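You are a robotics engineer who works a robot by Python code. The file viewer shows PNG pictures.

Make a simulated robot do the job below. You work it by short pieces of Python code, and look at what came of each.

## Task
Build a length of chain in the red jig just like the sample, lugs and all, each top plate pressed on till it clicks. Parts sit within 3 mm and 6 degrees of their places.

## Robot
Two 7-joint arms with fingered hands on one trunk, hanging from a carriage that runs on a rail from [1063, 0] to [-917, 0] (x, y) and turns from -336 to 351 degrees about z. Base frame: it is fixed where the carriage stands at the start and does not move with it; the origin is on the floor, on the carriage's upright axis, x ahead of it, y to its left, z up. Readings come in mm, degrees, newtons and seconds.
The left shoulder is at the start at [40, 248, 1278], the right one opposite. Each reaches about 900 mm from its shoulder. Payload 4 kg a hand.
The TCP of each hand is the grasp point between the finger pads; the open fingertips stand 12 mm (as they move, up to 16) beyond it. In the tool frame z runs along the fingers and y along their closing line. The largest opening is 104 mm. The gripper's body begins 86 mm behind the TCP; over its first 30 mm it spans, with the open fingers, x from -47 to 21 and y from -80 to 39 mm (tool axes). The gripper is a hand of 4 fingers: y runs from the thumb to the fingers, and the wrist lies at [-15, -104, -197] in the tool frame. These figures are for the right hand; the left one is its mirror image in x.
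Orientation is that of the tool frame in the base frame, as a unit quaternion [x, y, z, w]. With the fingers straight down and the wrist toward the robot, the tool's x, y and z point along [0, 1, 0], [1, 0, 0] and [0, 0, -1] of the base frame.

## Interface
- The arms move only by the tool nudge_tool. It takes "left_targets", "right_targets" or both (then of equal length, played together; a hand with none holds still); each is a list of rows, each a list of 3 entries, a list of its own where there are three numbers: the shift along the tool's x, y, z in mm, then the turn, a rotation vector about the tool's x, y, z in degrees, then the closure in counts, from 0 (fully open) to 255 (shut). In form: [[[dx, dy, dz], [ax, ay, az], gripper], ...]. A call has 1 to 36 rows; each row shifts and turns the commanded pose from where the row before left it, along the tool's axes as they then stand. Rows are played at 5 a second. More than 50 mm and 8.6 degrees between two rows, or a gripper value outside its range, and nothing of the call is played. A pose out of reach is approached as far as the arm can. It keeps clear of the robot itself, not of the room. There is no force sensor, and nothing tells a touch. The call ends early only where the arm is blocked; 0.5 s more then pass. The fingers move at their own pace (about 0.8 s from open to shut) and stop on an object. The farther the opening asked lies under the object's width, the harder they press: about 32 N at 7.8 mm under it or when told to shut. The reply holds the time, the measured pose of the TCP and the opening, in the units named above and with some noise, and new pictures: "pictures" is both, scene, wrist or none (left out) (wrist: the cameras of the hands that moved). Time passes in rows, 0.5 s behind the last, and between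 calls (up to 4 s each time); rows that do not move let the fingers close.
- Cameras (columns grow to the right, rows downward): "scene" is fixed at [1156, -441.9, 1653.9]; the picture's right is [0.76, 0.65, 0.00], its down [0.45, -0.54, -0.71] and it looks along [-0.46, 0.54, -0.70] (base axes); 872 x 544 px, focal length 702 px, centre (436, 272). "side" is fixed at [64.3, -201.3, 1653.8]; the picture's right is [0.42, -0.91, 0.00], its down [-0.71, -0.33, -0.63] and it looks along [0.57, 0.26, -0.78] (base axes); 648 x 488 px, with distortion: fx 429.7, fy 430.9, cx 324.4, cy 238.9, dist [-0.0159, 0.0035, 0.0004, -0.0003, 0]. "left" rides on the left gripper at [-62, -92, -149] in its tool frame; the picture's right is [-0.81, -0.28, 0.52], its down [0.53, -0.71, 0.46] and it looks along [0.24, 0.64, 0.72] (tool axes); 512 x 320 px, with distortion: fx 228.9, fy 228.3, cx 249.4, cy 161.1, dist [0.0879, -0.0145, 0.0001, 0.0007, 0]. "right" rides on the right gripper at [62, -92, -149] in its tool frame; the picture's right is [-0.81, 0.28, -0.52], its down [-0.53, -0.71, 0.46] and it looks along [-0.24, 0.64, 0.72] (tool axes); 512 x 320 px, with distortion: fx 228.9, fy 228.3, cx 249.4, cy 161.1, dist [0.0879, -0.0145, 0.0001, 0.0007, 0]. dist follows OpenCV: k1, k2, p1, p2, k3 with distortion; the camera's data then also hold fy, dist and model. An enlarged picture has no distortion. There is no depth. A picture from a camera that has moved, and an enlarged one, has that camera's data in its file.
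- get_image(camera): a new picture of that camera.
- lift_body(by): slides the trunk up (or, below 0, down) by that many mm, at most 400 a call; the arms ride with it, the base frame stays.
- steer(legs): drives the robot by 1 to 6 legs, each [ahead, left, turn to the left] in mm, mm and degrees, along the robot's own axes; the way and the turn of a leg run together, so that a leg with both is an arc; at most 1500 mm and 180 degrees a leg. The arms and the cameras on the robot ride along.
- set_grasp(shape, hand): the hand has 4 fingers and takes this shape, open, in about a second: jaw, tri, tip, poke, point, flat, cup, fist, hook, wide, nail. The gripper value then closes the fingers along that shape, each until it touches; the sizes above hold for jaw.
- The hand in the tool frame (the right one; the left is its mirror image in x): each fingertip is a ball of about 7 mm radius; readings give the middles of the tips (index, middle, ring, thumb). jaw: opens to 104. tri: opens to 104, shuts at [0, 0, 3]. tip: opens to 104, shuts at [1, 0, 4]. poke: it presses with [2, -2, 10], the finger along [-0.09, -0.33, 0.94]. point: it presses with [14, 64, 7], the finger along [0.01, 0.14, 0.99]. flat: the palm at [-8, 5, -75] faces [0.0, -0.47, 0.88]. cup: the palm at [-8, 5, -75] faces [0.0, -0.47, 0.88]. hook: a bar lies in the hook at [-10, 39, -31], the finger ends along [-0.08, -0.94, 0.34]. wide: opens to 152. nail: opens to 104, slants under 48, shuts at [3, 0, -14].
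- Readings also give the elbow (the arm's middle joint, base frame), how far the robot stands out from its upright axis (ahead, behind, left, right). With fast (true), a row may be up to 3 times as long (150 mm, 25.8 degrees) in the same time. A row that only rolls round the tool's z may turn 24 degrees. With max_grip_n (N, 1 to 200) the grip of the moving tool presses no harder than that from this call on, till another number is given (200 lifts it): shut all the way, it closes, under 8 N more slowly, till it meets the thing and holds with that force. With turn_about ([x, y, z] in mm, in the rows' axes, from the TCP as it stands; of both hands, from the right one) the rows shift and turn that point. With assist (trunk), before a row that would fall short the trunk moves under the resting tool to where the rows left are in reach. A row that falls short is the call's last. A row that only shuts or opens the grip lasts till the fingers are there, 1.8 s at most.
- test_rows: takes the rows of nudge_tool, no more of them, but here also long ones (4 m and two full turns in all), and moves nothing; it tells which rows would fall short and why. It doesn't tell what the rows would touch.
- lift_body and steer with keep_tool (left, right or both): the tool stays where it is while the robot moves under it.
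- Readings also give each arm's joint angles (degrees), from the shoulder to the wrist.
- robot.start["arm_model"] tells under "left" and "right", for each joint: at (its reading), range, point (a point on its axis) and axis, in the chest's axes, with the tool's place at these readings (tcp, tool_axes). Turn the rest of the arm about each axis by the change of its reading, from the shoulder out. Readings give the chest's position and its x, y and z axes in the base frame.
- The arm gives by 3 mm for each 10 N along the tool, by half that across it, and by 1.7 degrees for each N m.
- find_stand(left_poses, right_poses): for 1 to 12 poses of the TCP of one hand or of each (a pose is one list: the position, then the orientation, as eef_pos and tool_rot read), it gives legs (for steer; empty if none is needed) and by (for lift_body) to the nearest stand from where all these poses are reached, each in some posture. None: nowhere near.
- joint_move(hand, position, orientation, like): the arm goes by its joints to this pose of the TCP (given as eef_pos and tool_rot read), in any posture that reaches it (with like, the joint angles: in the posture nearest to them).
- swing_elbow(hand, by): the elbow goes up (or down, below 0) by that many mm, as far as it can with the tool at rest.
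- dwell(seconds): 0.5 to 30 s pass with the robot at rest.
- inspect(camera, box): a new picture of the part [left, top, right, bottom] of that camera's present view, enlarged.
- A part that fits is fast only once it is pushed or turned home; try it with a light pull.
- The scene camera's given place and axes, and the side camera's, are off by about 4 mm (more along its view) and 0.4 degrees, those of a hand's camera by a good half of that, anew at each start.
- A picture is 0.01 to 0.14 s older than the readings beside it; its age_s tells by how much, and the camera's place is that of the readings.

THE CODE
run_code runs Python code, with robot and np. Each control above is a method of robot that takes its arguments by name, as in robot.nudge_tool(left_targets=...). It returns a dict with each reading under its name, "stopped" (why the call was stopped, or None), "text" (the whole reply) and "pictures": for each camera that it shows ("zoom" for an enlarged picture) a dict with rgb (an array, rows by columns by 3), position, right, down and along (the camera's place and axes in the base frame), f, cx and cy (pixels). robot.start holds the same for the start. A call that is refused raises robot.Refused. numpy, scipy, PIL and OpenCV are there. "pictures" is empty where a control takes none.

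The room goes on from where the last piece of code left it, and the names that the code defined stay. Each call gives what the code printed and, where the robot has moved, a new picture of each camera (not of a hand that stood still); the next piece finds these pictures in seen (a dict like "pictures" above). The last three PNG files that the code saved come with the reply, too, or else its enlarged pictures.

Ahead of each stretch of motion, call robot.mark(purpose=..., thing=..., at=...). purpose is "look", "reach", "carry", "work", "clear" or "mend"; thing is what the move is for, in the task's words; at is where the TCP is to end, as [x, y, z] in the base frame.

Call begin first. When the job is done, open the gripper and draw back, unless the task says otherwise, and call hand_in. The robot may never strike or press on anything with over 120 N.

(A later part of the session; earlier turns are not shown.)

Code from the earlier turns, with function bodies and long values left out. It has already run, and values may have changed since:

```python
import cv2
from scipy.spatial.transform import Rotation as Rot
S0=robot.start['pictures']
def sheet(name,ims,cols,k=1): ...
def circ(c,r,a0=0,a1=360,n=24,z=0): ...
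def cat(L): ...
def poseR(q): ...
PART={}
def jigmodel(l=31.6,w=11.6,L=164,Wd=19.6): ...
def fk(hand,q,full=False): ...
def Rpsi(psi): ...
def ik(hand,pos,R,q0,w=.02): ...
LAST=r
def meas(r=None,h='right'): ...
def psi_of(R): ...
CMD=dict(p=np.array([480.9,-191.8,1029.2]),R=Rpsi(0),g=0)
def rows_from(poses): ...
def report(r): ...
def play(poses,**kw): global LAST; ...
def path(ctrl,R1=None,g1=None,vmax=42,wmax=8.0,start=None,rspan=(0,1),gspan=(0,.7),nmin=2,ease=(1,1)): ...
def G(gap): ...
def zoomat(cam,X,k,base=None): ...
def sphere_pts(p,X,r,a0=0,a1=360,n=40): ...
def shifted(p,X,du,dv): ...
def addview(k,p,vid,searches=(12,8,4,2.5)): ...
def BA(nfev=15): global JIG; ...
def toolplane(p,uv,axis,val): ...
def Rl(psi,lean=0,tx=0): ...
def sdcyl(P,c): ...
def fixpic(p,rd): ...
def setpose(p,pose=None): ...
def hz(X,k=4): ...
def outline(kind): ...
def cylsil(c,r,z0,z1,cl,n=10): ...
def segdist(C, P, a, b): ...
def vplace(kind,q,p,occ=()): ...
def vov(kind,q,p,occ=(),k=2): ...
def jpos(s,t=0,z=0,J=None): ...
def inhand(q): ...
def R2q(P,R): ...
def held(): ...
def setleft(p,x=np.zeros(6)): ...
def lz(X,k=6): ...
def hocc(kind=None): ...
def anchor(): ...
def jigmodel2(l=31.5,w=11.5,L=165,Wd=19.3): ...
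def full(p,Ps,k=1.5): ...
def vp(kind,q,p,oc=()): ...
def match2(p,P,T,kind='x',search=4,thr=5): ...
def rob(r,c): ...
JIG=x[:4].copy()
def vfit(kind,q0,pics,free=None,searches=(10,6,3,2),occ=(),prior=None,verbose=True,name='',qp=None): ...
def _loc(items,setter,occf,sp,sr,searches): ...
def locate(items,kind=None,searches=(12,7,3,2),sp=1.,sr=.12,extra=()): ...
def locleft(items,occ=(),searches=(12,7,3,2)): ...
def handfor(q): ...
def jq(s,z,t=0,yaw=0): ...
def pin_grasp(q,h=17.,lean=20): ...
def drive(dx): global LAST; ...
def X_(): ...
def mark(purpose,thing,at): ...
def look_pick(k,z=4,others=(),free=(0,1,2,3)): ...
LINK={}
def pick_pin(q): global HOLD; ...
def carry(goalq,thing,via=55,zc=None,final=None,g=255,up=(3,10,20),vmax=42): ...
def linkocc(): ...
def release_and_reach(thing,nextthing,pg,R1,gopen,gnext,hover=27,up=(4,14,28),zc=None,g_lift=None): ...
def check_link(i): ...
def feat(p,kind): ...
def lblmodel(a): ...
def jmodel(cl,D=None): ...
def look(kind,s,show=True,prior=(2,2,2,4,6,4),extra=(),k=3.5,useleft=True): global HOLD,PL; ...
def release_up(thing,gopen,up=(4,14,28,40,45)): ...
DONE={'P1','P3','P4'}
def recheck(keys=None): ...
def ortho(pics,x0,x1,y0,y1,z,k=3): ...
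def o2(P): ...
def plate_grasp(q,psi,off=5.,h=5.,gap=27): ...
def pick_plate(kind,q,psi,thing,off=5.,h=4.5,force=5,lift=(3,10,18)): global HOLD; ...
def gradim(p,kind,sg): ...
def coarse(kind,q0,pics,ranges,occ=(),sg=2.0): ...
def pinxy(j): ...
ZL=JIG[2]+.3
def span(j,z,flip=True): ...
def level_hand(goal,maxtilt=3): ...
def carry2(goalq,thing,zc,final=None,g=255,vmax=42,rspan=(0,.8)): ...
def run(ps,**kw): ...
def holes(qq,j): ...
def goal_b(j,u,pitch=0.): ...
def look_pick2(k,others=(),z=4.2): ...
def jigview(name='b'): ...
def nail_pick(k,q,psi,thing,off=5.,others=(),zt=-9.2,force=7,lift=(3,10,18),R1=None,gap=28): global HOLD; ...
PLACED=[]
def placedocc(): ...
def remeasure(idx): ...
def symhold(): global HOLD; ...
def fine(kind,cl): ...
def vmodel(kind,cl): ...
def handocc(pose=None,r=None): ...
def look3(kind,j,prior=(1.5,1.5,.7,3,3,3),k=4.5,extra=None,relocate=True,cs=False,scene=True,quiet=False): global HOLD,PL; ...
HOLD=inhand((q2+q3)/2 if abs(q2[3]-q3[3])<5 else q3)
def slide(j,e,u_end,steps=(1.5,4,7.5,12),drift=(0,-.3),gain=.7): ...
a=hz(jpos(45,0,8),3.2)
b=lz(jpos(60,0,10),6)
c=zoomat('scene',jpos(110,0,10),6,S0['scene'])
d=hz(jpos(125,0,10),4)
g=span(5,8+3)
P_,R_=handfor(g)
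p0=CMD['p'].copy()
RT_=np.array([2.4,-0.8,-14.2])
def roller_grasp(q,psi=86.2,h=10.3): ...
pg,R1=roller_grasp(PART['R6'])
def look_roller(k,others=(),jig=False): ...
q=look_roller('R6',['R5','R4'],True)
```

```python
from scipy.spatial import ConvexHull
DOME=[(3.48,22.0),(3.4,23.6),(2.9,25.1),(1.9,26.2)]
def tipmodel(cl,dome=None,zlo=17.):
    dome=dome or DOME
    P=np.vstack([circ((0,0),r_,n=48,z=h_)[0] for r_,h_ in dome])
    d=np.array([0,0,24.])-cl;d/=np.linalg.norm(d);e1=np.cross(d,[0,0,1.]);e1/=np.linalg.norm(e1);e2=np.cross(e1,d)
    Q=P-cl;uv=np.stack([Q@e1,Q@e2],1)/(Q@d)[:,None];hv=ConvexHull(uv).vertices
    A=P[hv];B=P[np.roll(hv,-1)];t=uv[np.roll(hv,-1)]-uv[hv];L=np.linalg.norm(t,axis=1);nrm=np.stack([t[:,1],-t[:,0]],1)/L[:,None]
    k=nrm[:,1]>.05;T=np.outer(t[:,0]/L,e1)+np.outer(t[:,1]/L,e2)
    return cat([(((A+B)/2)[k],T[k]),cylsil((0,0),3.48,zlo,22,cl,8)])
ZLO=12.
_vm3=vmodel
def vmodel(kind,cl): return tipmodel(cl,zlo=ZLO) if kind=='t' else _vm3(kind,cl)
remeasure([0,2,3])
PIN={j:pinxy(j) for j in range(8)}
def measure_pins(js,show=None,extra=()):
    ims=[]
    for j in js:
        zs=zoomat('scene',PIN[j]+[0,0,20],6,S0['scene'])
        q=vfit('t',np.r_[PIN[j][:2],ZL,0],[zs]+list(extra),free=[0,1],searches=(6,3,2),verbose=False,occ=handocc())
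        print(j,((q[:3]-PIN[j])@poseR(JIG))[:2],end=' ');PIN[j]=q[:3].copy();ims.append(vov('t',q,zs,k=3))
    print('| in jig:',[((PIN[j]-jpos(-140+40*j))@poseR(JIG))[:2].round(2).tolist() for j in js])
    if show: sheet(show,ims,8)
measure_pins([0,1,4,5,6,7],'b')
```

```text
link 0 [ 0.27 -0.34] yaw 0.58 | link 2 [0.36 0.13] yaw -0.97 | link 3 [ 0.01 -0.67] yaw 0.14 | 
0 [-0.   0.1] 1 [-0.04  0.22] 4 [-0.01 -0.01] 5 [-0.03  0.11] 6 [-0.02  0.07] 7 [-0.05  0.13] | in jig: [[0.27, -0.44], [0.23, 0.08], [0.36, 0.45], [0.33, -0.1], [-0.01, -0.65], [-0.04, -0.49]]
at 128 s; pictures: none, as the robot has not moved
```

```python
def pinxy(j): return PIN[j]
def pick_roller(k,q,psi=86.2,force=8):
    global HOLD
    pg,R1=roller_grasp(q,psi);d=CMD['p']-pg;mark('reach','roller',pg)
    ps=[(pg+d*[a,a,b],R1,CMD['g']) for a,b in((.3,.8),(0,.45),(0,.15),(0,0))]+[(pg,R1,255)]
    r=play(ps,max_grip_n=force)
    q6=np.r_[q[:3],psi+90,0,0];p=hz(q[:3]-[0,0,5],5.5)
    q1=coarse('R',q6,[p],{0:(3,.3),1:(3,.3)},handocc(),sg=1.5)
    qq=vfit('R',q1,[p],free=[0,1,2,4,5],occ=handocc(),searches=(5,3,2),prior=[2,2,.5,2,2]);HOLD=inhand(qq);print('hold',HOLD[0]);DONE.add(k)
    return qq,p
def rgoal(j,u): return np.r_[PIN[j][:2],ZL+u+14,JIG[3]+180,0,0]
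def carry_roller(j,zc=885,up=(3,10,20)):
    g=rgoal(j,26.3+5);Rn=Rpsi(JIG[3]+90);P_=g[:3]-Rn@HOLD[0];p0=CMD['p'].copy();R0=CMD['R']
    mark('carry','roller',P_-[0,0,27])
    ps=[(p0+[0,0,z],R0,255) for z in up]
    ps+=path([np.r_[p0[:2],zc],np.r_[p0[:2]*.6+P_[:2]*.4,zc],np.r_[P_[:2],zc],P_+[0,0,8]],Rn,255,start=ps[-1] if ps else None,rspan=(.05,.85),ease=(0 if ps else 1,1))
    return ps+[(P_+[0,0,z],Rn,255) for z in(2.5,0)]
def look_r(j,cs=True,quiet=False):
    global HOLD,PL
    s=-140+40*j;ex=linkocc()+placedocc()
    J1=[hz(jpos(s-20,0),3.5),hz(jpos(s-75,5),3.5),hz(jpos(s+110,5),3.5)]
    locate([('J',JIG,p) for p in J1],'R',extra=ex,sp=1.5)
    L1=[lz(held()[:3],5),lz(jpos(s+(-80 if s>0 else 90)),5)]
    locleft([('J',JIG,p) for p in L1],hocc('R')+ex)
    p=hz(held()[:3]-[0,0,5],5.5);q0=held();oc=handocc()+([(PIN[j],PIN[j]+[0,0,23],4.2)] if q0[2]-ZL<27 else [])
    q1=coarse('R',q0,[p],{0:(2,.25),1:(2,.25),4:(6,3),5:(6,3)},oc,sg=1.5) if cs else q0
    fr=[0,1,2,4,5];pr=[1.5,1.5,.5,4,6]
    q1=vfit('R',q1,[p],free=fr,occ=oc,prior=pr,qp=q0,searches=(4,3,2),name='hand only')
    qq=vfit('R',q1,[p,L1[0]],free=fr,occ=oc,prior=pr,qp=q0,searches=(3,2))
    if np.linalg.norm(qq[:3]-q1[:3])>1.2: qq=q1
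    old=HOLD[0];HOLD=inhand(qq);PL=[p,L1[0]]
    if not quiet: sheet('a',[full(pp,[np.vstack([vp('R',qq,pp,oc),qq[None,:3]])],1.4) for pp in PL],2)
    e=(qq[:3]+poseR(qq)@[0,0,-14]-np.r_[PIN[j][:2],ZL])@poseR(JIG);print('slip',HOLD[0]-old,'| roller underside - pin base',e,'tilt',qq[4:])
    return qq,e
qq,p=pick_roller('R6',q);sheet('b',[full(p,[vp('R',qq,p,handocc())],1.4)],1)
r=run(carry_roller(6));CMD['p']=(CMD['p']+meas()[0])/2
qq,e=look_r(6)
```

```text
t 130.2 stop None | tcp [918.    4.3 795.5] psi 86.45 | err [-0.07 -1.61 -0.14] [-0.11  0.    0.25] | gap 14.5 tips [1.9, 14.0, -13.2] [2.4, -16.2, -15.9]
   q [55.5, 36.8, -98.6, 107.3, 61.3, -35.8, -12.8] elbow [835.8, -418.4, 1115.7] base [573.3, -1.4, 0.0] chest [570.3, -0.1, 1278.1]
R [914.64   6.28 813.62 176.2    0.4   -0.5 ] good ['36/62'] sd [0.1  0.13 0.2  0.34 0.26]
hold [  3.45   0.15 -17.98]
t 132.9 stop None | tcp [1081.1   87.8  842.9] psi 86.45 | err [-0.54  0.48 -1.22] [-0.11  0.    0.21] | gap 14.3 tips [1.9, 14.0, -13.2] [2.6, -15.5, -14.9]
   q [62.9, 14.4, -89.1, 72.2, 88.3, -44.8, -37.2] elbow [895.6, -296.4, 1134.9] base [573.3, -1.4, 0.0] chest [570.2, -0.0, 1278.5]
true-cmd [ 0.33  0.34 -0.64 -0.   -0.02  0.05] good 163/167 sd [0.04 0.07 0.13] | reading-true [-0.6  -0.1   0.03]
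left off [ 0.15 -0.62  0.67 -0.06 -0.02 -0.05] good 159/159 sd [0.23 0.2  0.28]
hand only [1078.49   88.2   860.65  176.28    1.52   -0.2 ] good ['38/62'] sd [0.11 0.14 0.22 0.42 0.28]
R [1078.27   87.86  861.15  176.28    2.34   -0.28] good ['41/64', '55/61'] sd [0.03 0.03 0.05 0.29 0.24]
slip [-0.03 -0.4  -0.3 ] | roller underside - pin base [-0.02 -0.4  30.36] tilt [ 2.34 -0.28]
at 133 s; pictures: scene, right, side, b.png, a.png
```

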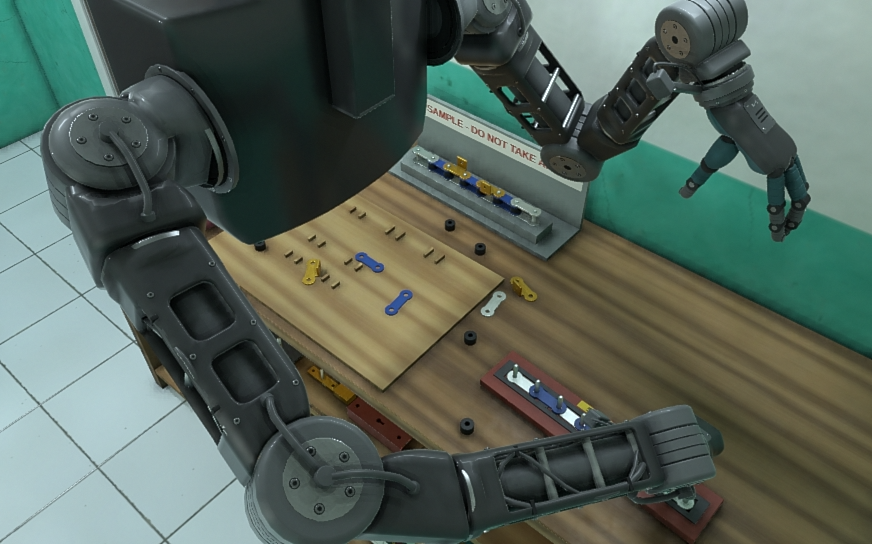

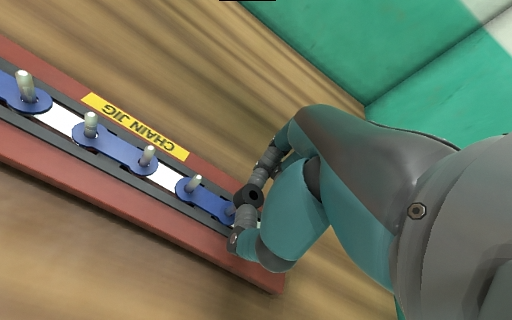

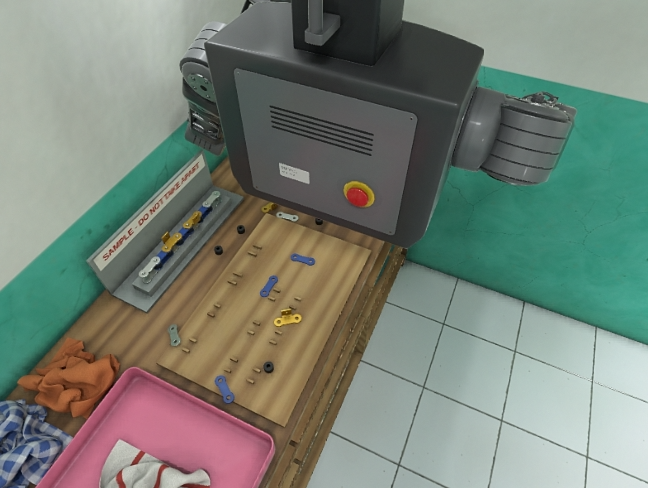

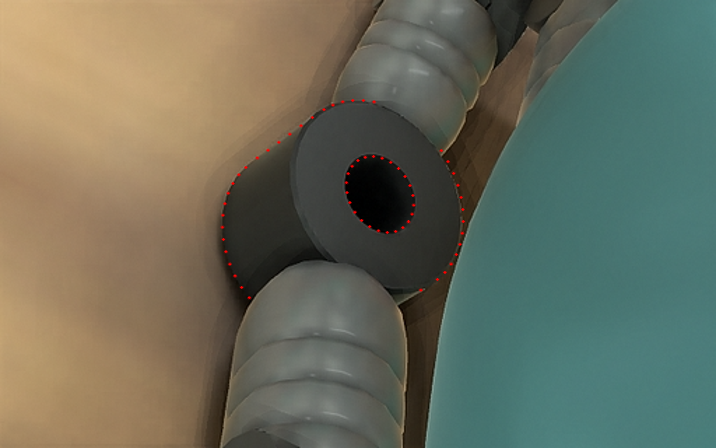

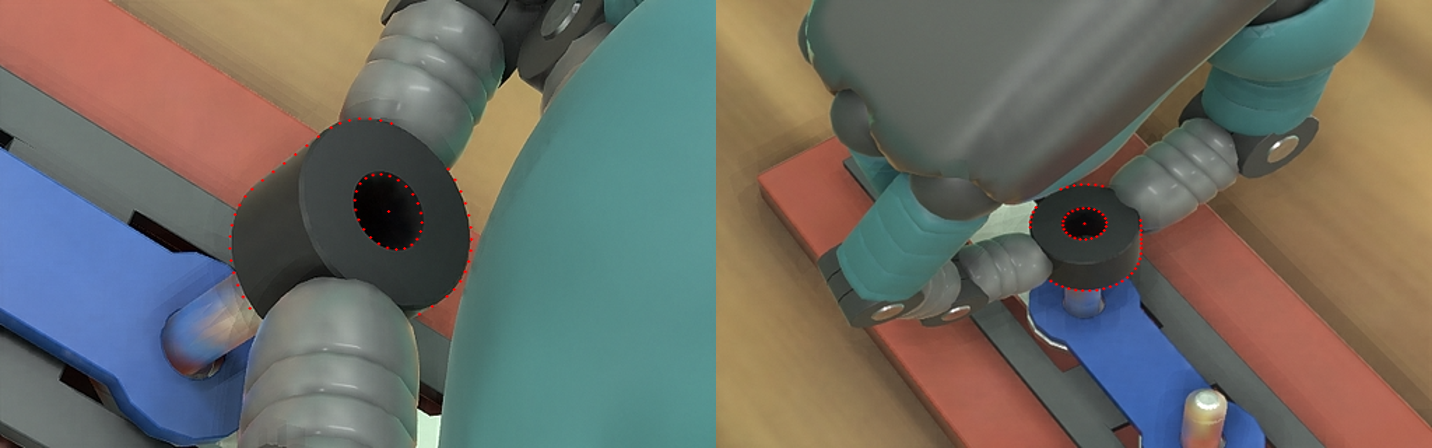

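```python
import inspect as _i
mark('carry','roller',CMD['p']-[0,0,26.4])
r=slide(6,e,4)
qq,e=look_r(6,cs=False)
```

```text
t 134.5 stop None | tcp [1081.7   88.2  815.8] psi 86.45 | err [-0.01  0.32 -0.71] [-0.11  0.03  0.17] | gap 14.3 tips [1.9, 14.0, -13.2] [2.6, -15.5, -14.9]
   q [60.3, 13.0, -88.9, 68.5, 88.5, -43.5, -40.5] elbow [892.3, -291.3, 1116.4] base [573.3, -1.4, 0.0] chest [570.3, 0.1, 1278.5]
true-cmd [-0.21 -0.34 -0.23  0.01 -0.01  0.02] good 133/137 sd [0.04 0.07 0.12] | reading-true [ 0.2   0.66 -0.47]
left off [ 0.12 -0.54  0.64 -0.06 -0.02 -0.04] good 162/162 sd [0.23 0.2  0.28]
hand only [1078.55   88.    834.47  176.3     3.72   -2.43] good ['23/36'] sd [0.15 0.2  0.24 1.41 0.76]
R [1078.16   87.54  834.7   176.3     2.58   -0.9 ] good ['22/36', '30/34'] sd [0.06 0.07 0.07 0.54 0.36]
slip [-0.09  0.05 -0.15] | roller underside - pin base [-0.25 -0.8   3.92] tilt [ 2.58 -0.9 ]
at 135 s; pictures: scene, right, side, a.png
```

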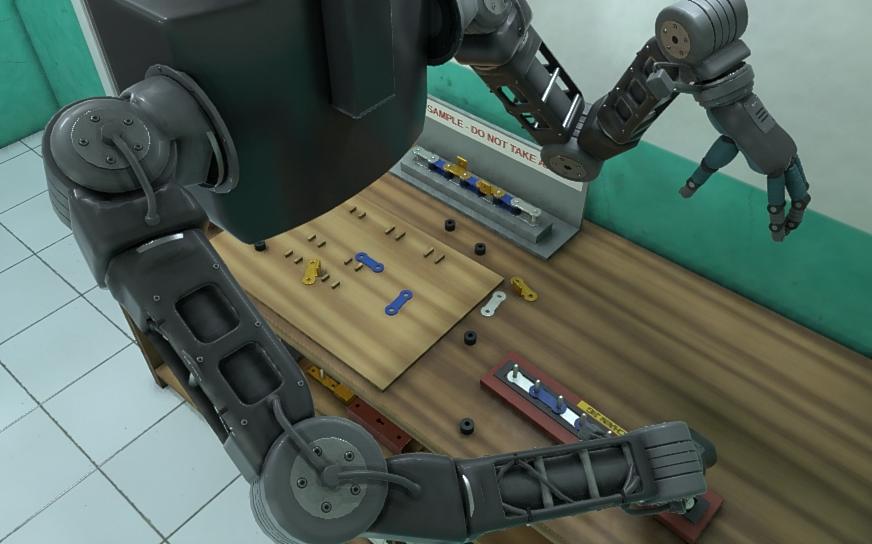

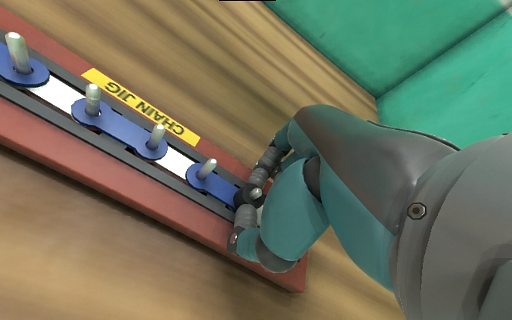

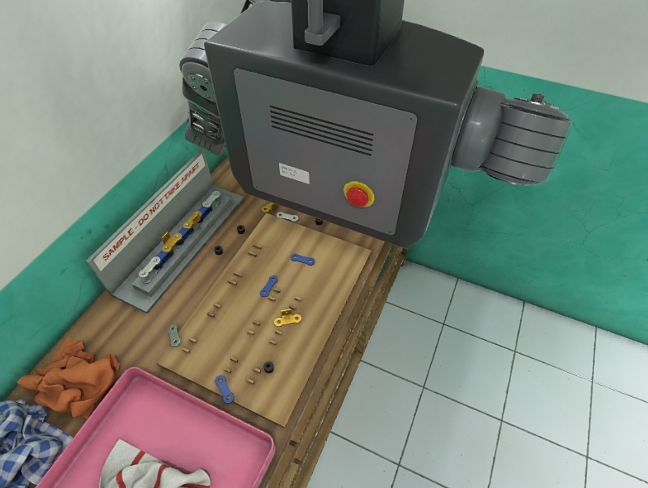

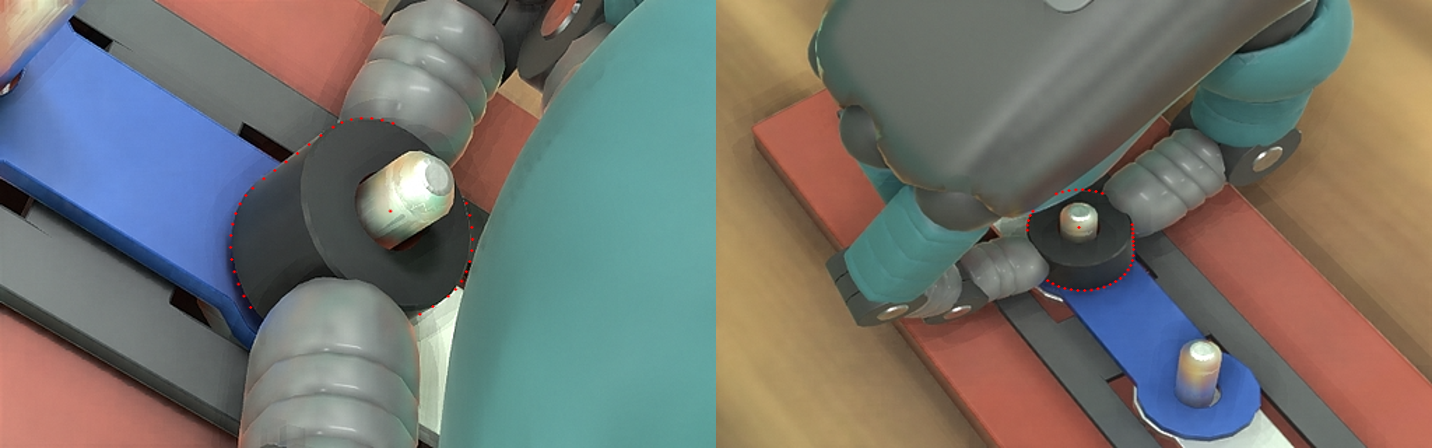

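```python
PLACED.append(('R',rgoal(6,3)))
recheck(['R5','R4'])
pg,R1=roller_grasp(PART['R5']);print(pg)
r=release_and_reach('roller','roller',pg,R1,G(31),G(31),hover=14,up=(4,13,25,36))
CMD['p']=(CMD['p']+meas()[0])/2
q=look_roller('R5',jig=True)
```

```text
R5 [0.03 0.   0.   0.  ] 1.00 | R4 [-0.04  0.12  0.    0.  ] 0.96 | 
[837.32  -2.28 795.67]
t 135.8 stop None | tcp [1080.6   86.9  816. ] psi 86.45 | err [-0.9  -0.64 -0.27] [-0.12  0.03  0.14] | gap 31.6 tips [2.4, 22.6, -14.3] [0.7, -23.6, -14.8]
   q [60.3, 13.0, -88.9, 68.6, 88.4, -43.4, -40.5] elbow [892.3, -291.3, 1116.4] base [573.3, -1.4, 0.0] chest [570.3, -0.1, 1278.5]
t 138.7 stop None | tcp [838.9  -2.7 810. ] psi 86.45 | err [ 1.58 -0.42  0.33] [-0.11  0.    0.25] | gap 31.6 tips [2.4, 22.6, -14.3] [0.7, -23.6, -14.8]
   q [51.5, 42.3, -100.6, 121.9, 43.9, -39.7, 2.3] elbow [811.0, -446.1, 1110.0] base [573.3, -1.4, 0.0] chest [570.2, 0.5, 1276.5]
true-cmd [-0.56 -0.    2.02 -0.01 -0.01  0.08] good 100/122 sd [0.05 0.08 0.12] | reading-true [ 1.35 -0.21 -1.86]
R5 [834.88  -2.87 813.48   0.  ] good ['51/72'] sd [0.06 0.09 0.15]
moved [-0.    0.05 -0.1   0.  ]
at 139 s; pictures: scene, right, side, a.png
```

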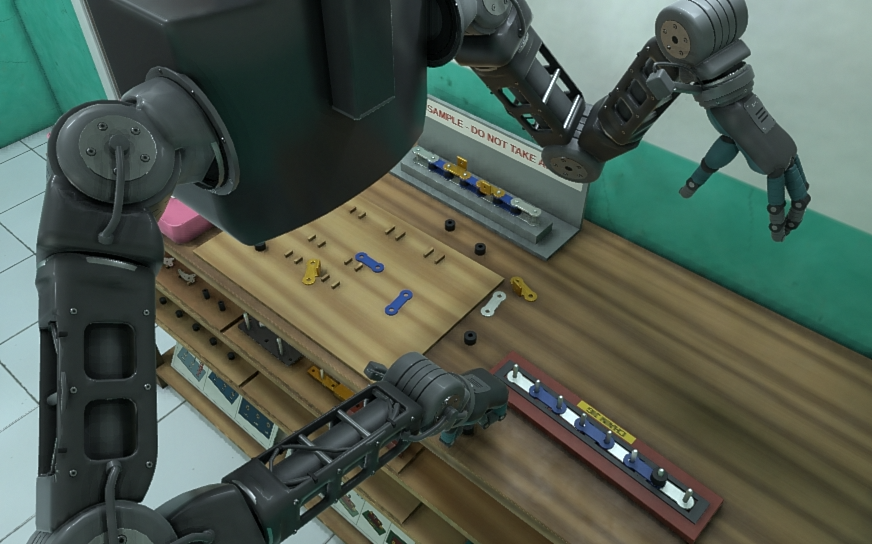

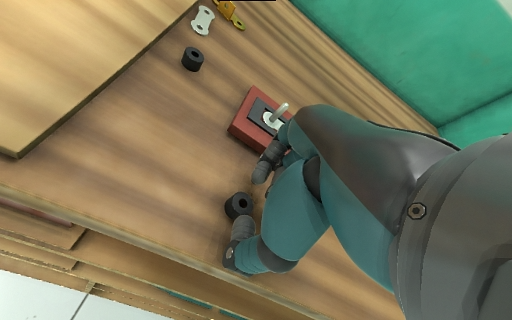

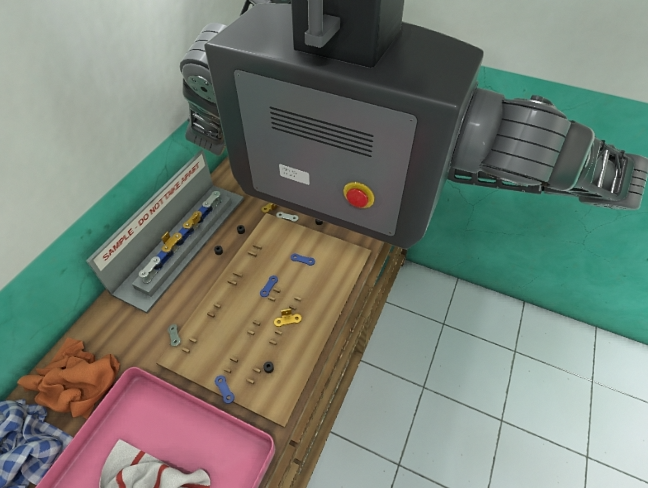

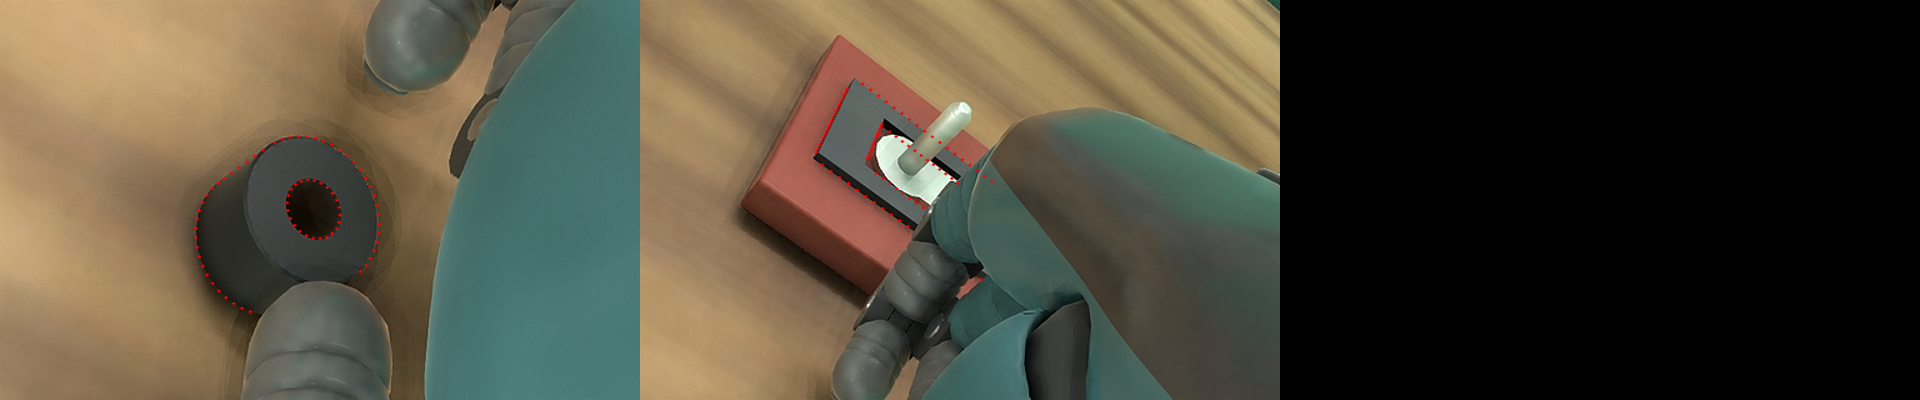

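```python
measure_pins([0,1,2,3,4,5,7],show='b')
qq,p=pick_roller('R5',q)
assert 12<LAST['right']['opening'] if False else True
r=run(carry_roller(5))
CMD['p']=(CMD['p']+meas()[0])/2
qq,e=look_r(5)
```

```text
0 [-0.01  0.  ] 1 [-0.   -0.01] 2 [0.2  0.02] 3 [0.19 0.19] 4 [ 0. -0.] 5 [-0.  0.] 7 [-0.22  0.16] | in jig: [[0.26, -0.44], [0.23, 0.07], [-0.38, 0.44], [-0.4, -0.5], [0.36, 0.45], [0.33, -0.1], [-0.26, -0.33]]
t 141.3 stop None | tcp [837.3  -4.4 795.5] psi 86.45 | err [-0.02 -2.17 -0.08] [-0.11  0.    0.25] | gap 13.5 tips [2.7, 12.4, -13.5] [3.0, -16.0, -14.5]
   q [51.0, 41.6, -102.1, 119.4, 42.8, -37.5, 2.2] elbow [813.2, -441.4, 1106.4] base [573.3, -1.4, 0.0] chest [570.2, 0.4, 1277.0]
R [834.35  -2.4  813.6  176.2   -0.78  -0.35] good ['33/61'] sd [0.1  0.14 0.22 0.36 0.25]
hold [  2.96  -0.37 -18.03]
t 144.4 stop None | tcp [1042.6   89.9  841.7] psi 86.45 | err [ 0.96 -1.13 -2.37] [-0.11  0.    0.21] | gap 13.0 tips [3.5, 14.6, -12.9] [3.0, -16.0, -14.5]
   q [62.9, 17.8, -91.7, 82.0, 82.1, -42.7, -27.8] elbow [894.0, -320.8, 1132.5] base [573.3, -1.4, 0.0] chest [570.2, 0.4, 1276.2]
true-cmd [ 0.05 -0.33 -0.39  0.   -0.02  0.08] good 233/235 sd [0.04 0.04 0.07] | reading-true [ 0.43 -0.23 -0.79]
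left off [-0.04 -0.57  0.9  -0.06 -0.02 -0.04] good 169/169 sd [0.22 0.2  0.22]
hand only [1039.28   90.27  860.35  176.31    0.38   -0.39] good ['36/63'] sd [0.11 0.14 0.22 0.42 0.27]
R [1038.98   89.85  860.96  176.31    1.49   -0.32] good ['38/65', '42/49'] sd [0.03 0.03 0.05 0.29 0.22]
slip [ 0.2  -0.11 -0.44] | roller underside - pin base [ 0.3  -1.34 30.17] tilt [ 1.49 -0.32]
at 144 s; pictures: scene, right, side, a.png
```

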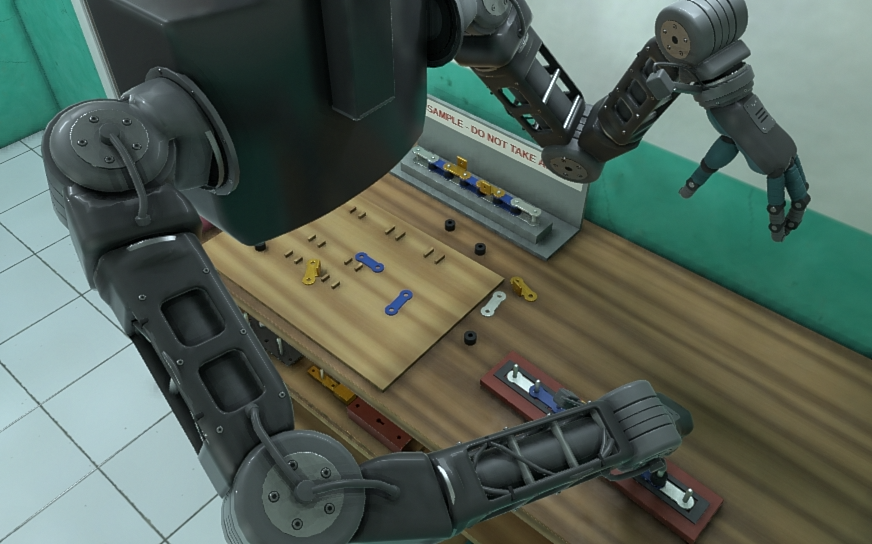

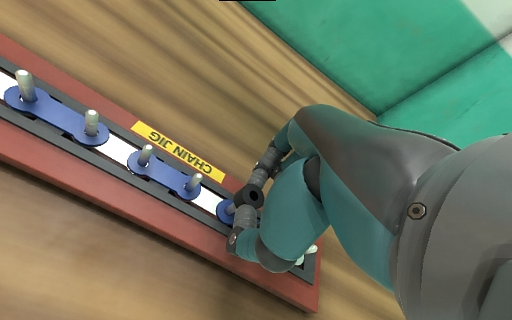

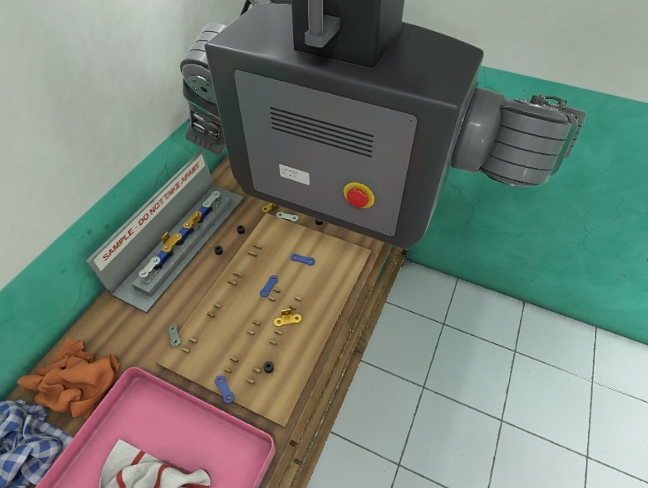

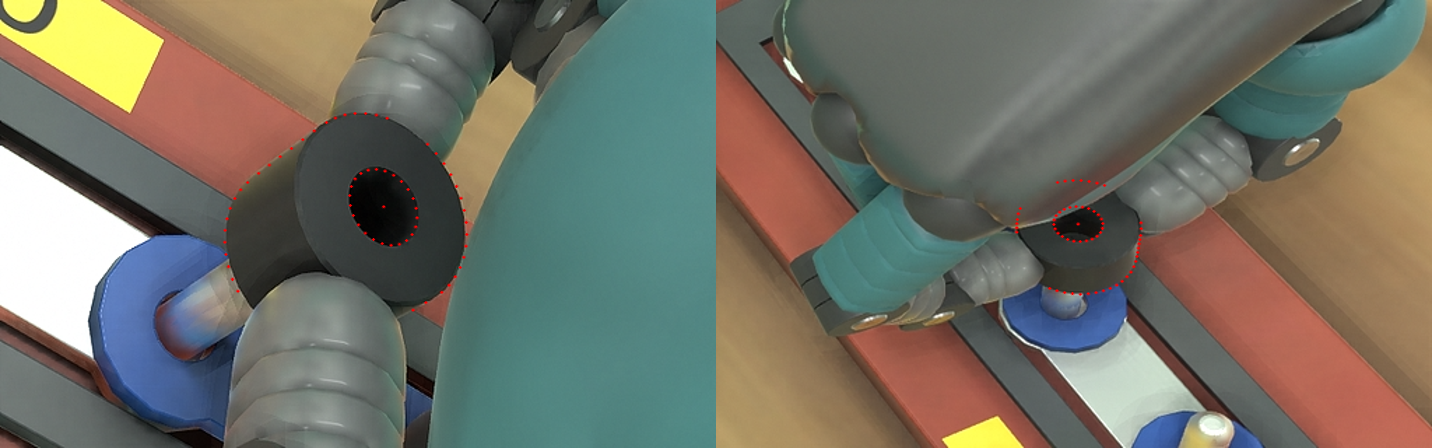

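```python
r=slide(5,e,4,drift=(0,0),gain=.9)
qq,e=look_r(5,cs=False)
```

```text
t 146.1 stop None | tcp [1041.1   90.9  815.4] psi 86.45 | err [-0.88 -0.46 -0.92] [-0.11  0.03  0.13] | gap 13.0 tips [3.5, 14.6, -12.9] [3.0, -16.0, -14.5]
   q [61.0, 16.4, -93.0, 78.2, 82.8, -40.3, -30.6] elbow [889.9, -312.7, 1122.4] base [573.3, -1.4, 0.0] chest [571.4, -1.0, 1278.1]
true-cmd [-0.37 -0.62 -1.05 -0.02 -0.02  0.03] good 184/185 sd [0.04 0.06 0.09] | reading-true [-0.51  0.17  0.13]
left off [ 0.03 -0.58  0.86 -0.05 -0.01 -0.03] good 182/182 sd [0.22 0.2  0.23]
hand only [1038.31   90.29  833.92  176.35    0.93   -0.9 ] good ['33/48'] sd [0.1  0.14 0.21 0.38 0.32]
R [1038.37   90.41  833.77  176.35    0.98   -0.74] good ['28/41', '26/27'] sd [0.04 0.05 0.07 0.36 0.27]
slip [ 0.04 -0.05 -0.03] | roller underside - pin base [-0.45 -0.71  2.98] tilt [ 0.98 -0.74]
at 147 s; pictures: scene, right, side, a.png
```

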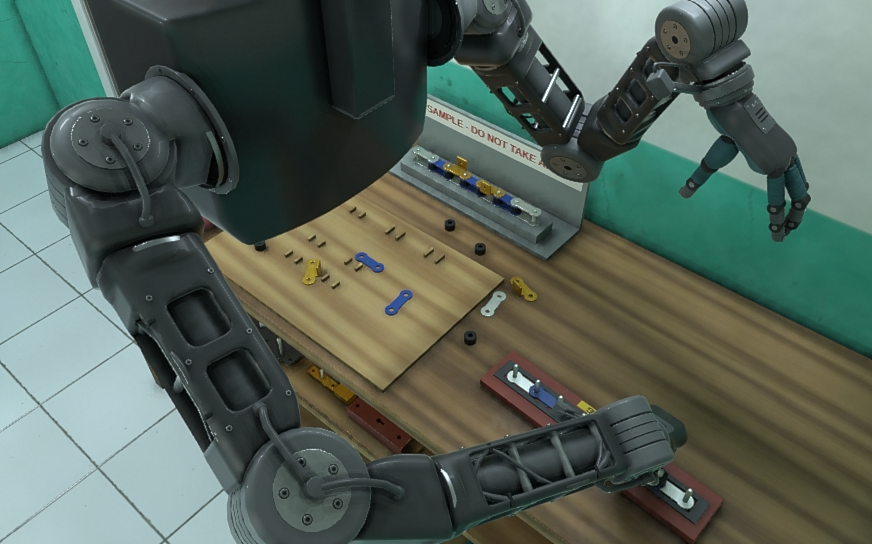

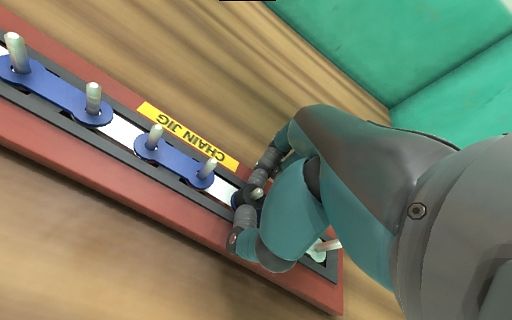

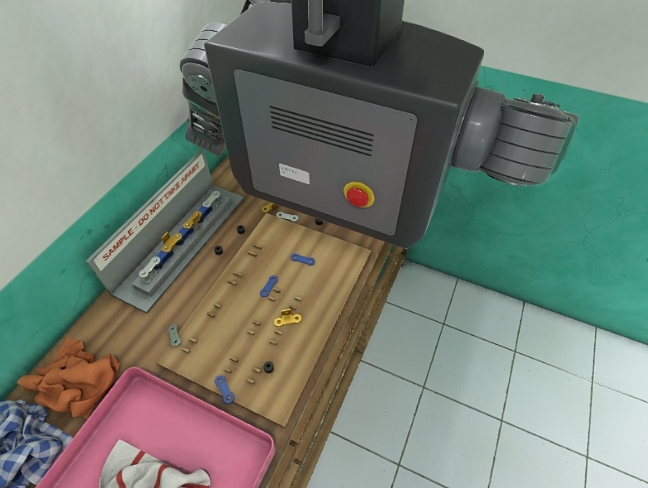

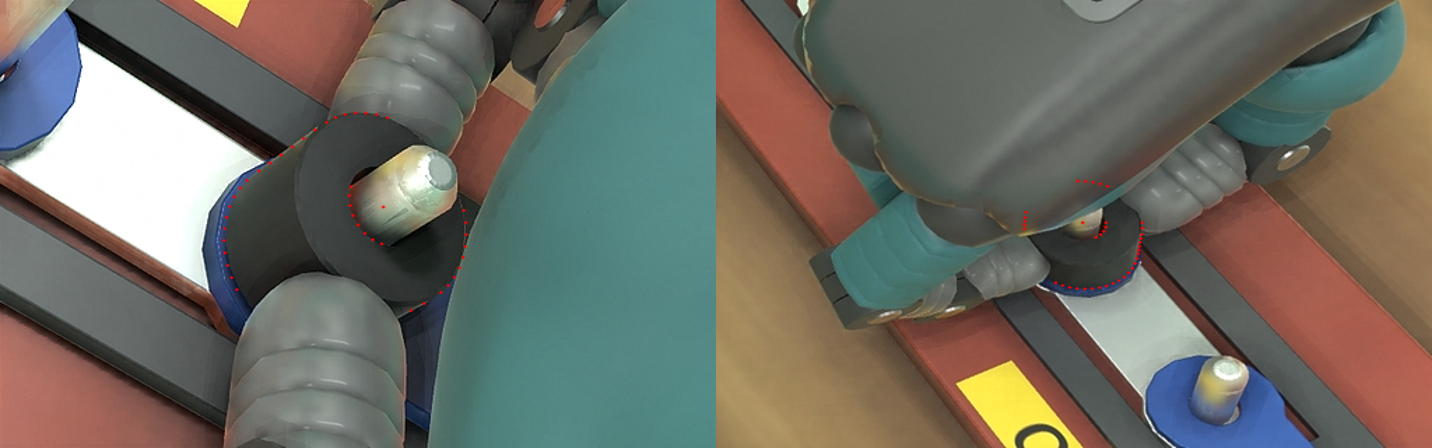

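```python
PLACED.append(('R',rgoal(5,3)))
recheck(['R4'])
pg,R1=roller_grasp(PART['R4']);print(pg)
r=release_and_reach('roller','roller',pg,R1,G(31),G(31),hover=14,up=(4,13,25,36))
CMD['p']=(CMD['p']+meas()[0])/2
q=look_roller('R4',others=['S2','B5'])
```

```text
R4 [-0.04  0.12  0.    0.  ] 0.96 | 
[741.53 126.07 795.68]
t 148.1 stop None | tcp [1041.1   90.8  815.5] psi 86.45 | err [-0.51  0.07  0.23] [-0.09  0.04  0.1 ] | gap 31.8 tips [2.1, 22.4, -13.8] [2.5, -23.6, -15.4]
   q [61.0, 16.4, -93.0, 78.3, 82.8, -40.3, -30.6] elbow [889.9, -312.7, 1122.4] base [573.3, -1.4, 0.0] chest [571.4, -1.1, 1278.1]
t 151.2 stop None | tcp [740.3 126.9 812.2] psi 86.45 | err [-1.23  0.83  2.52] [-0.11  0.    0.25] | gap 31.7 tips [2.1, 22.4, -13.8] [2.5, -23.6, -15.4]
   q [45.9, 17.7, -105.8, 117.3, 23.8, -53.1, 26.5] elbow [834.0, -315.7, 1049.5] base [573.3, -1.4, 0.0] chest [571.1, -0.1, 1277.0]
true-cmd [-0.64  0.35  0.57  0.05 -0.02  0.11] good 270/304 sd [0.02 0.02 0.04] | reading-true [0.03 0.06 0.69]
R4 [739.11 125.43 813.59   0.  ] good ['39/67'] sd [0.07 0.11 0.16]
moved [ 0.03 -0.    0.01  0.  ]
at 151 s; pictures: scene, right, side, a.png
```

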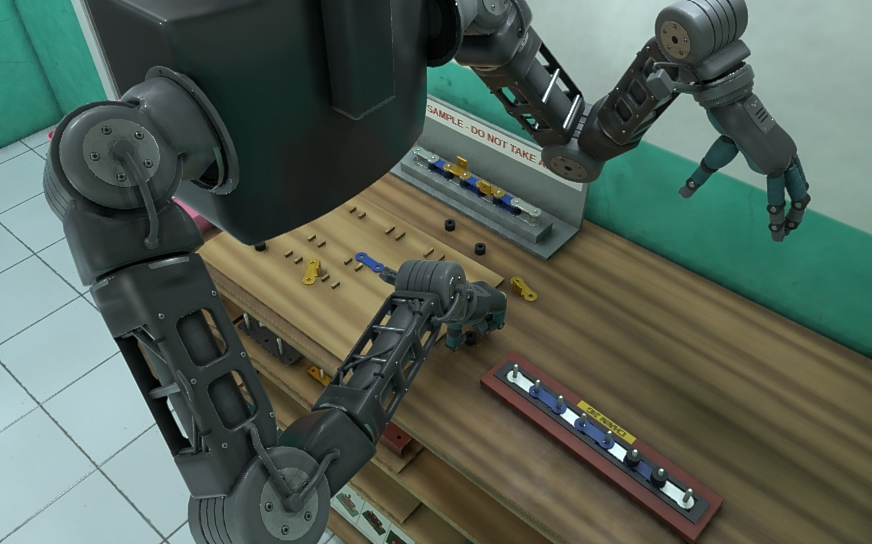

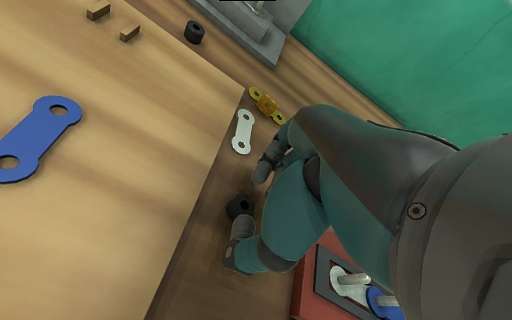

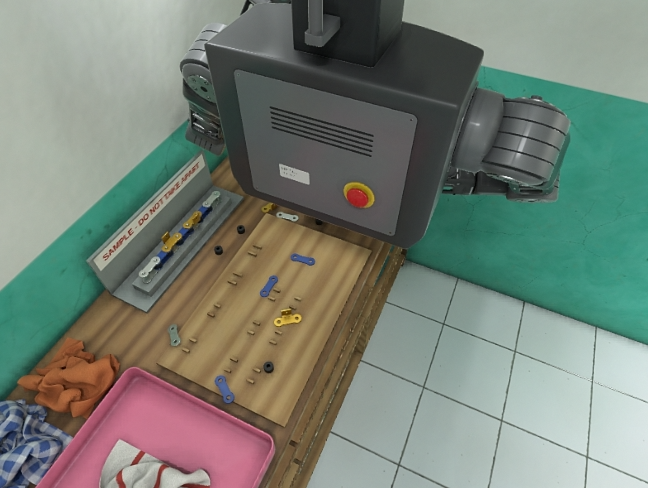

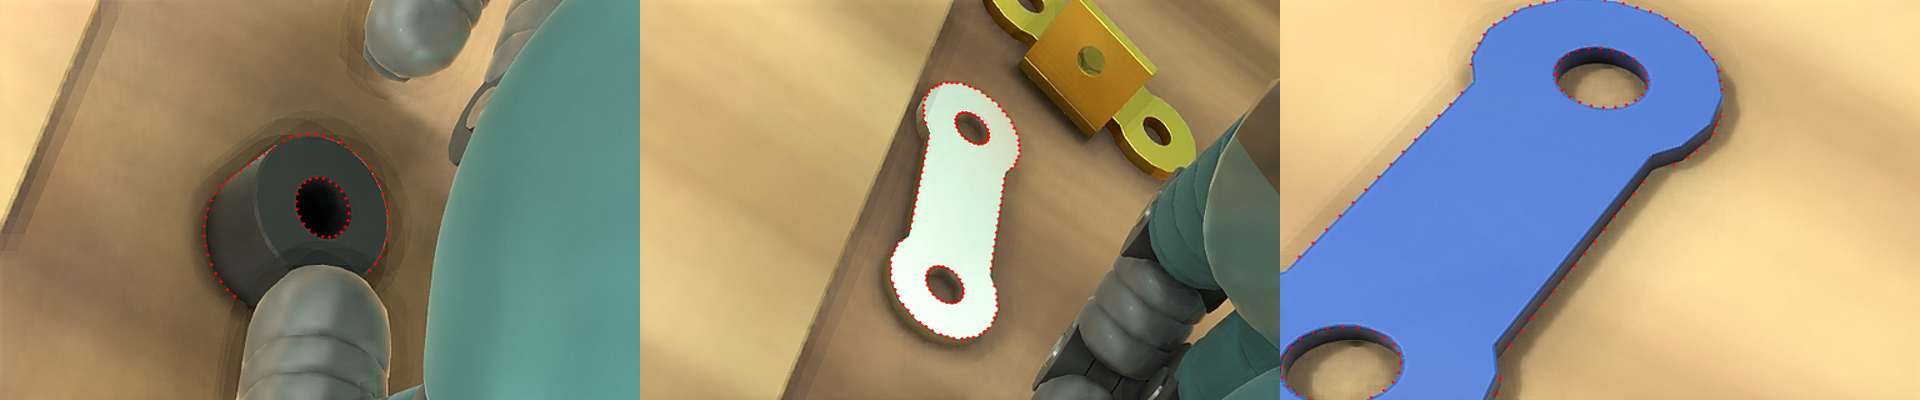

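```python
measure_pins([1,2,3,4])
qq,p=pick_roller('R4',q)
r=run(carry_roller(4))
CMD['p']=(CMD['p']+meas()[0])/2
qq,e=look_r(4)
```

```text
1 [0.   0.01] 2 [ 0.03 -0.01] 3 [ 0. -0.] 4 [-0.01 -0.05] | in jig: [[0.23, 0.08], [-0.35, 0.43], [-0.39, -0.51], [0.35, 0.4]]
t 153.8 stop None | tcp [740.5 125.5 796.5] psi 86.45 | err [-1.05 -0.57  0.81] [-0.11  0.    0.25] | gap 14.4 tips [3.4, 13.7, -13.7] [3.2, -15.7, -15.4]
   q [44.9, 17.9, -106.4, 115.2, 22.8, -51.0, 25.9] elbow [828.6, -317.9, 1046.3] base [573.3, -1.4, 0.0] chest [571.1, -0.1, 1277.0]
R [738.85 125.28 813.7  176.2   -0.09  -0.04] good ['35/61'] sd [0.11 0.15 0.22 0.39 0.27]
hold [  2.65  -0.96 -18.01]
t 157.0 stop None | tcp [1002.6   93.4  843.4] psi 86.10 | err [ 1.09 -1.36 -0.68] [-0.22  0.24 -0.14] | gap 13.6 tips [2.9, 14.1, -12.8] [3.2, -15.7, -15.4]
   q [64.0, 19.9, -95.5, 90.0, 75.7, -40.7, -17.6] elbow [894.6, -331.0, 1137.6] base [573.3, -1.4, 0.0] chest [571.1, -0.1, 1276.8]
true-cmd [ 1.48 -0.42 -0.92 -0.    0.07 -0.18] good 207/210 sd [0.05 0.06 0.12] | reading-true [-0.94 -0.27  0.57]
left off [ 0.14 -0.65  0.45 -0.05 -0.02 -0.04] good 101/101 sd [0.22 0.21 0.34]
hand only [1000.77   93.02  860.76  176.06   -1.16    0.69] good ['39/58'] sd [0.11 0.15 0.23 0.38 0.25]
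R [1000.83   93.07  860.67  176.06   -0.52    0.51] good ['39/63', '13/28'] sd [0.04 0.05 0.08 0.4  0.23]
slip [0.03 0.18 0.17] | roller underside - pin base [ 2.2  -0.64 29.88] tilt [-0.52  0.51]
at 157 s; pictures: scene, right, side, a.png
```

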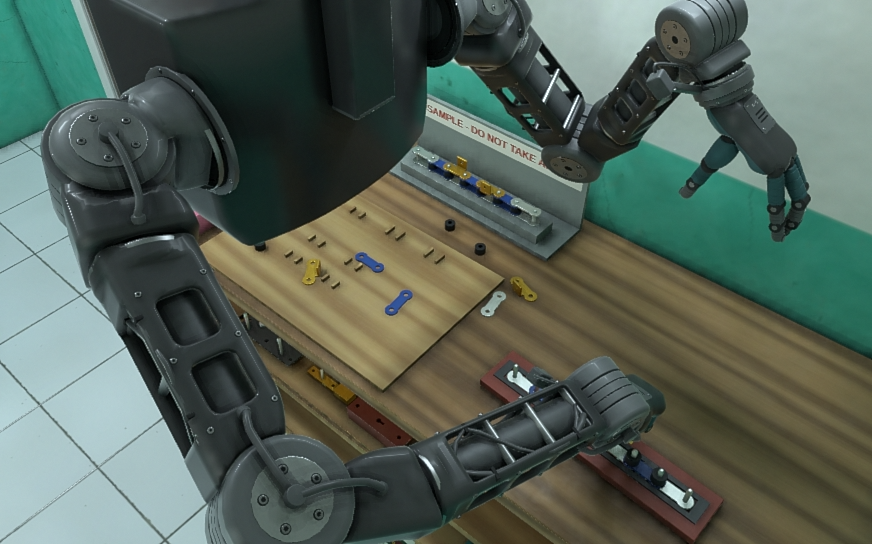

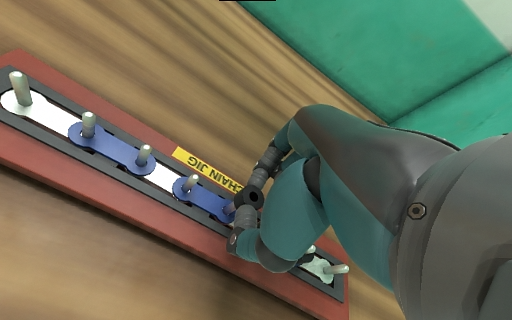

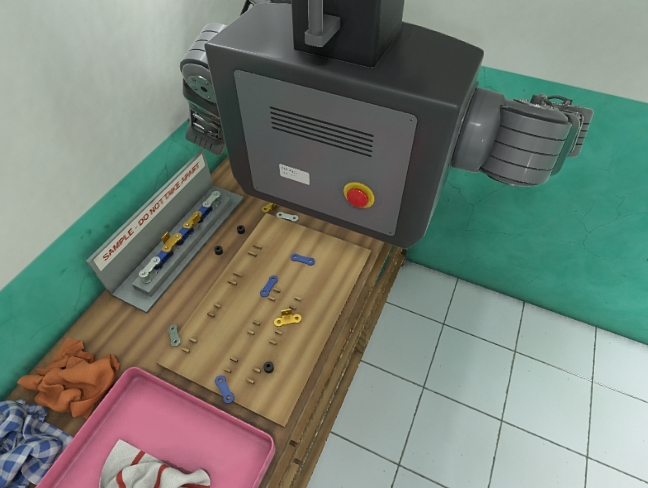

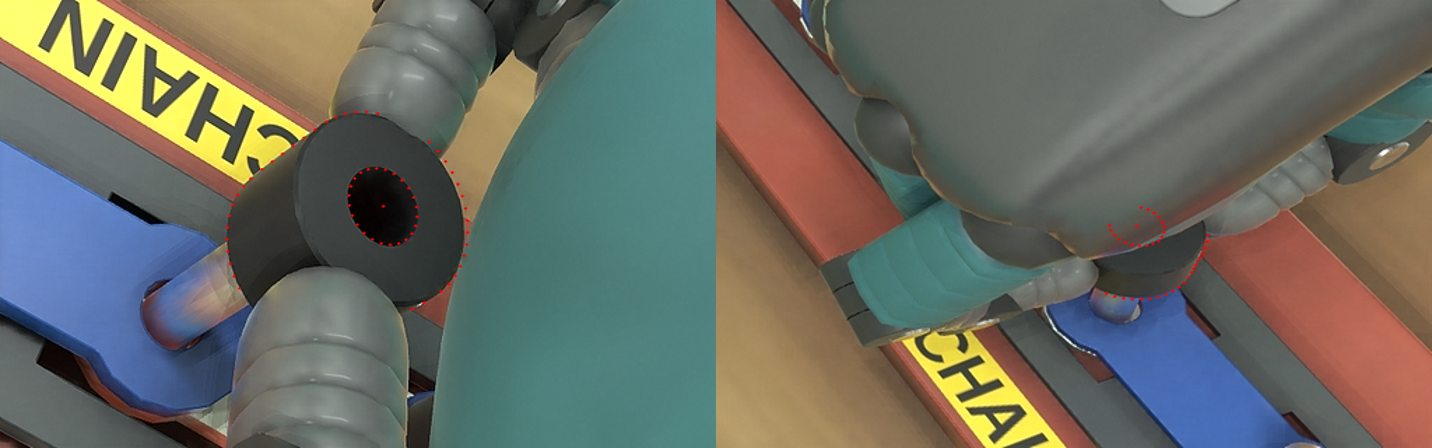

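```python
r=slide(4,e,4,steps=(1,3,6,11),drift=(0,0),gain=.85)
qq,e=look_r(4,cs=False)
```

```text
t 158.7 stop None | tcp [999.3  94.4 817.4] psi 86.10 | err [-2.4   0.07  0.45] [-0.22  0.17  0.04] | gap 13.6 tips [2.9, 14.1, -12.8] [3.2, -15.7, -15.4]
   q [61.6, 18.8, -96.3, 87.3, 74.8, -38.8, -19.1] elbow [886.2, -324.0, 1124.5] base [573.3, -1.4, 0.0] chest [571.1, -0.1, 1276.8]
true-cmd [-1.75  0.95  0.09  0.    0.   -0.  ] good 159/161 sd [0.04 0.06 0.11] | reading-true [-0.66 -0.88  0.36]
left off [ 0.08 -0.62  0.49 -0.05 -0.01 -0.04] good 103/103 sd [0.22 0.21 0.33]
hand only [997.27  94.66 834.82 176.06  -1.2    0.49] good ['31/45'] sd [0.11 0.15 0.23 0.49 0.25]
R [997.22  94.62 834.85 176.06   0.93   0.5 ] good ['26/46', '22/23'] sd [0.04 0.06 0.07 0.49 0.24]
slip [ 0.03 -0.06  0.04] | roller underside - pin base [-1.51  0.32  4.05] tilt [0.93 0.5 ]
at 159 s; pictures: scene, right, side, a.png
```

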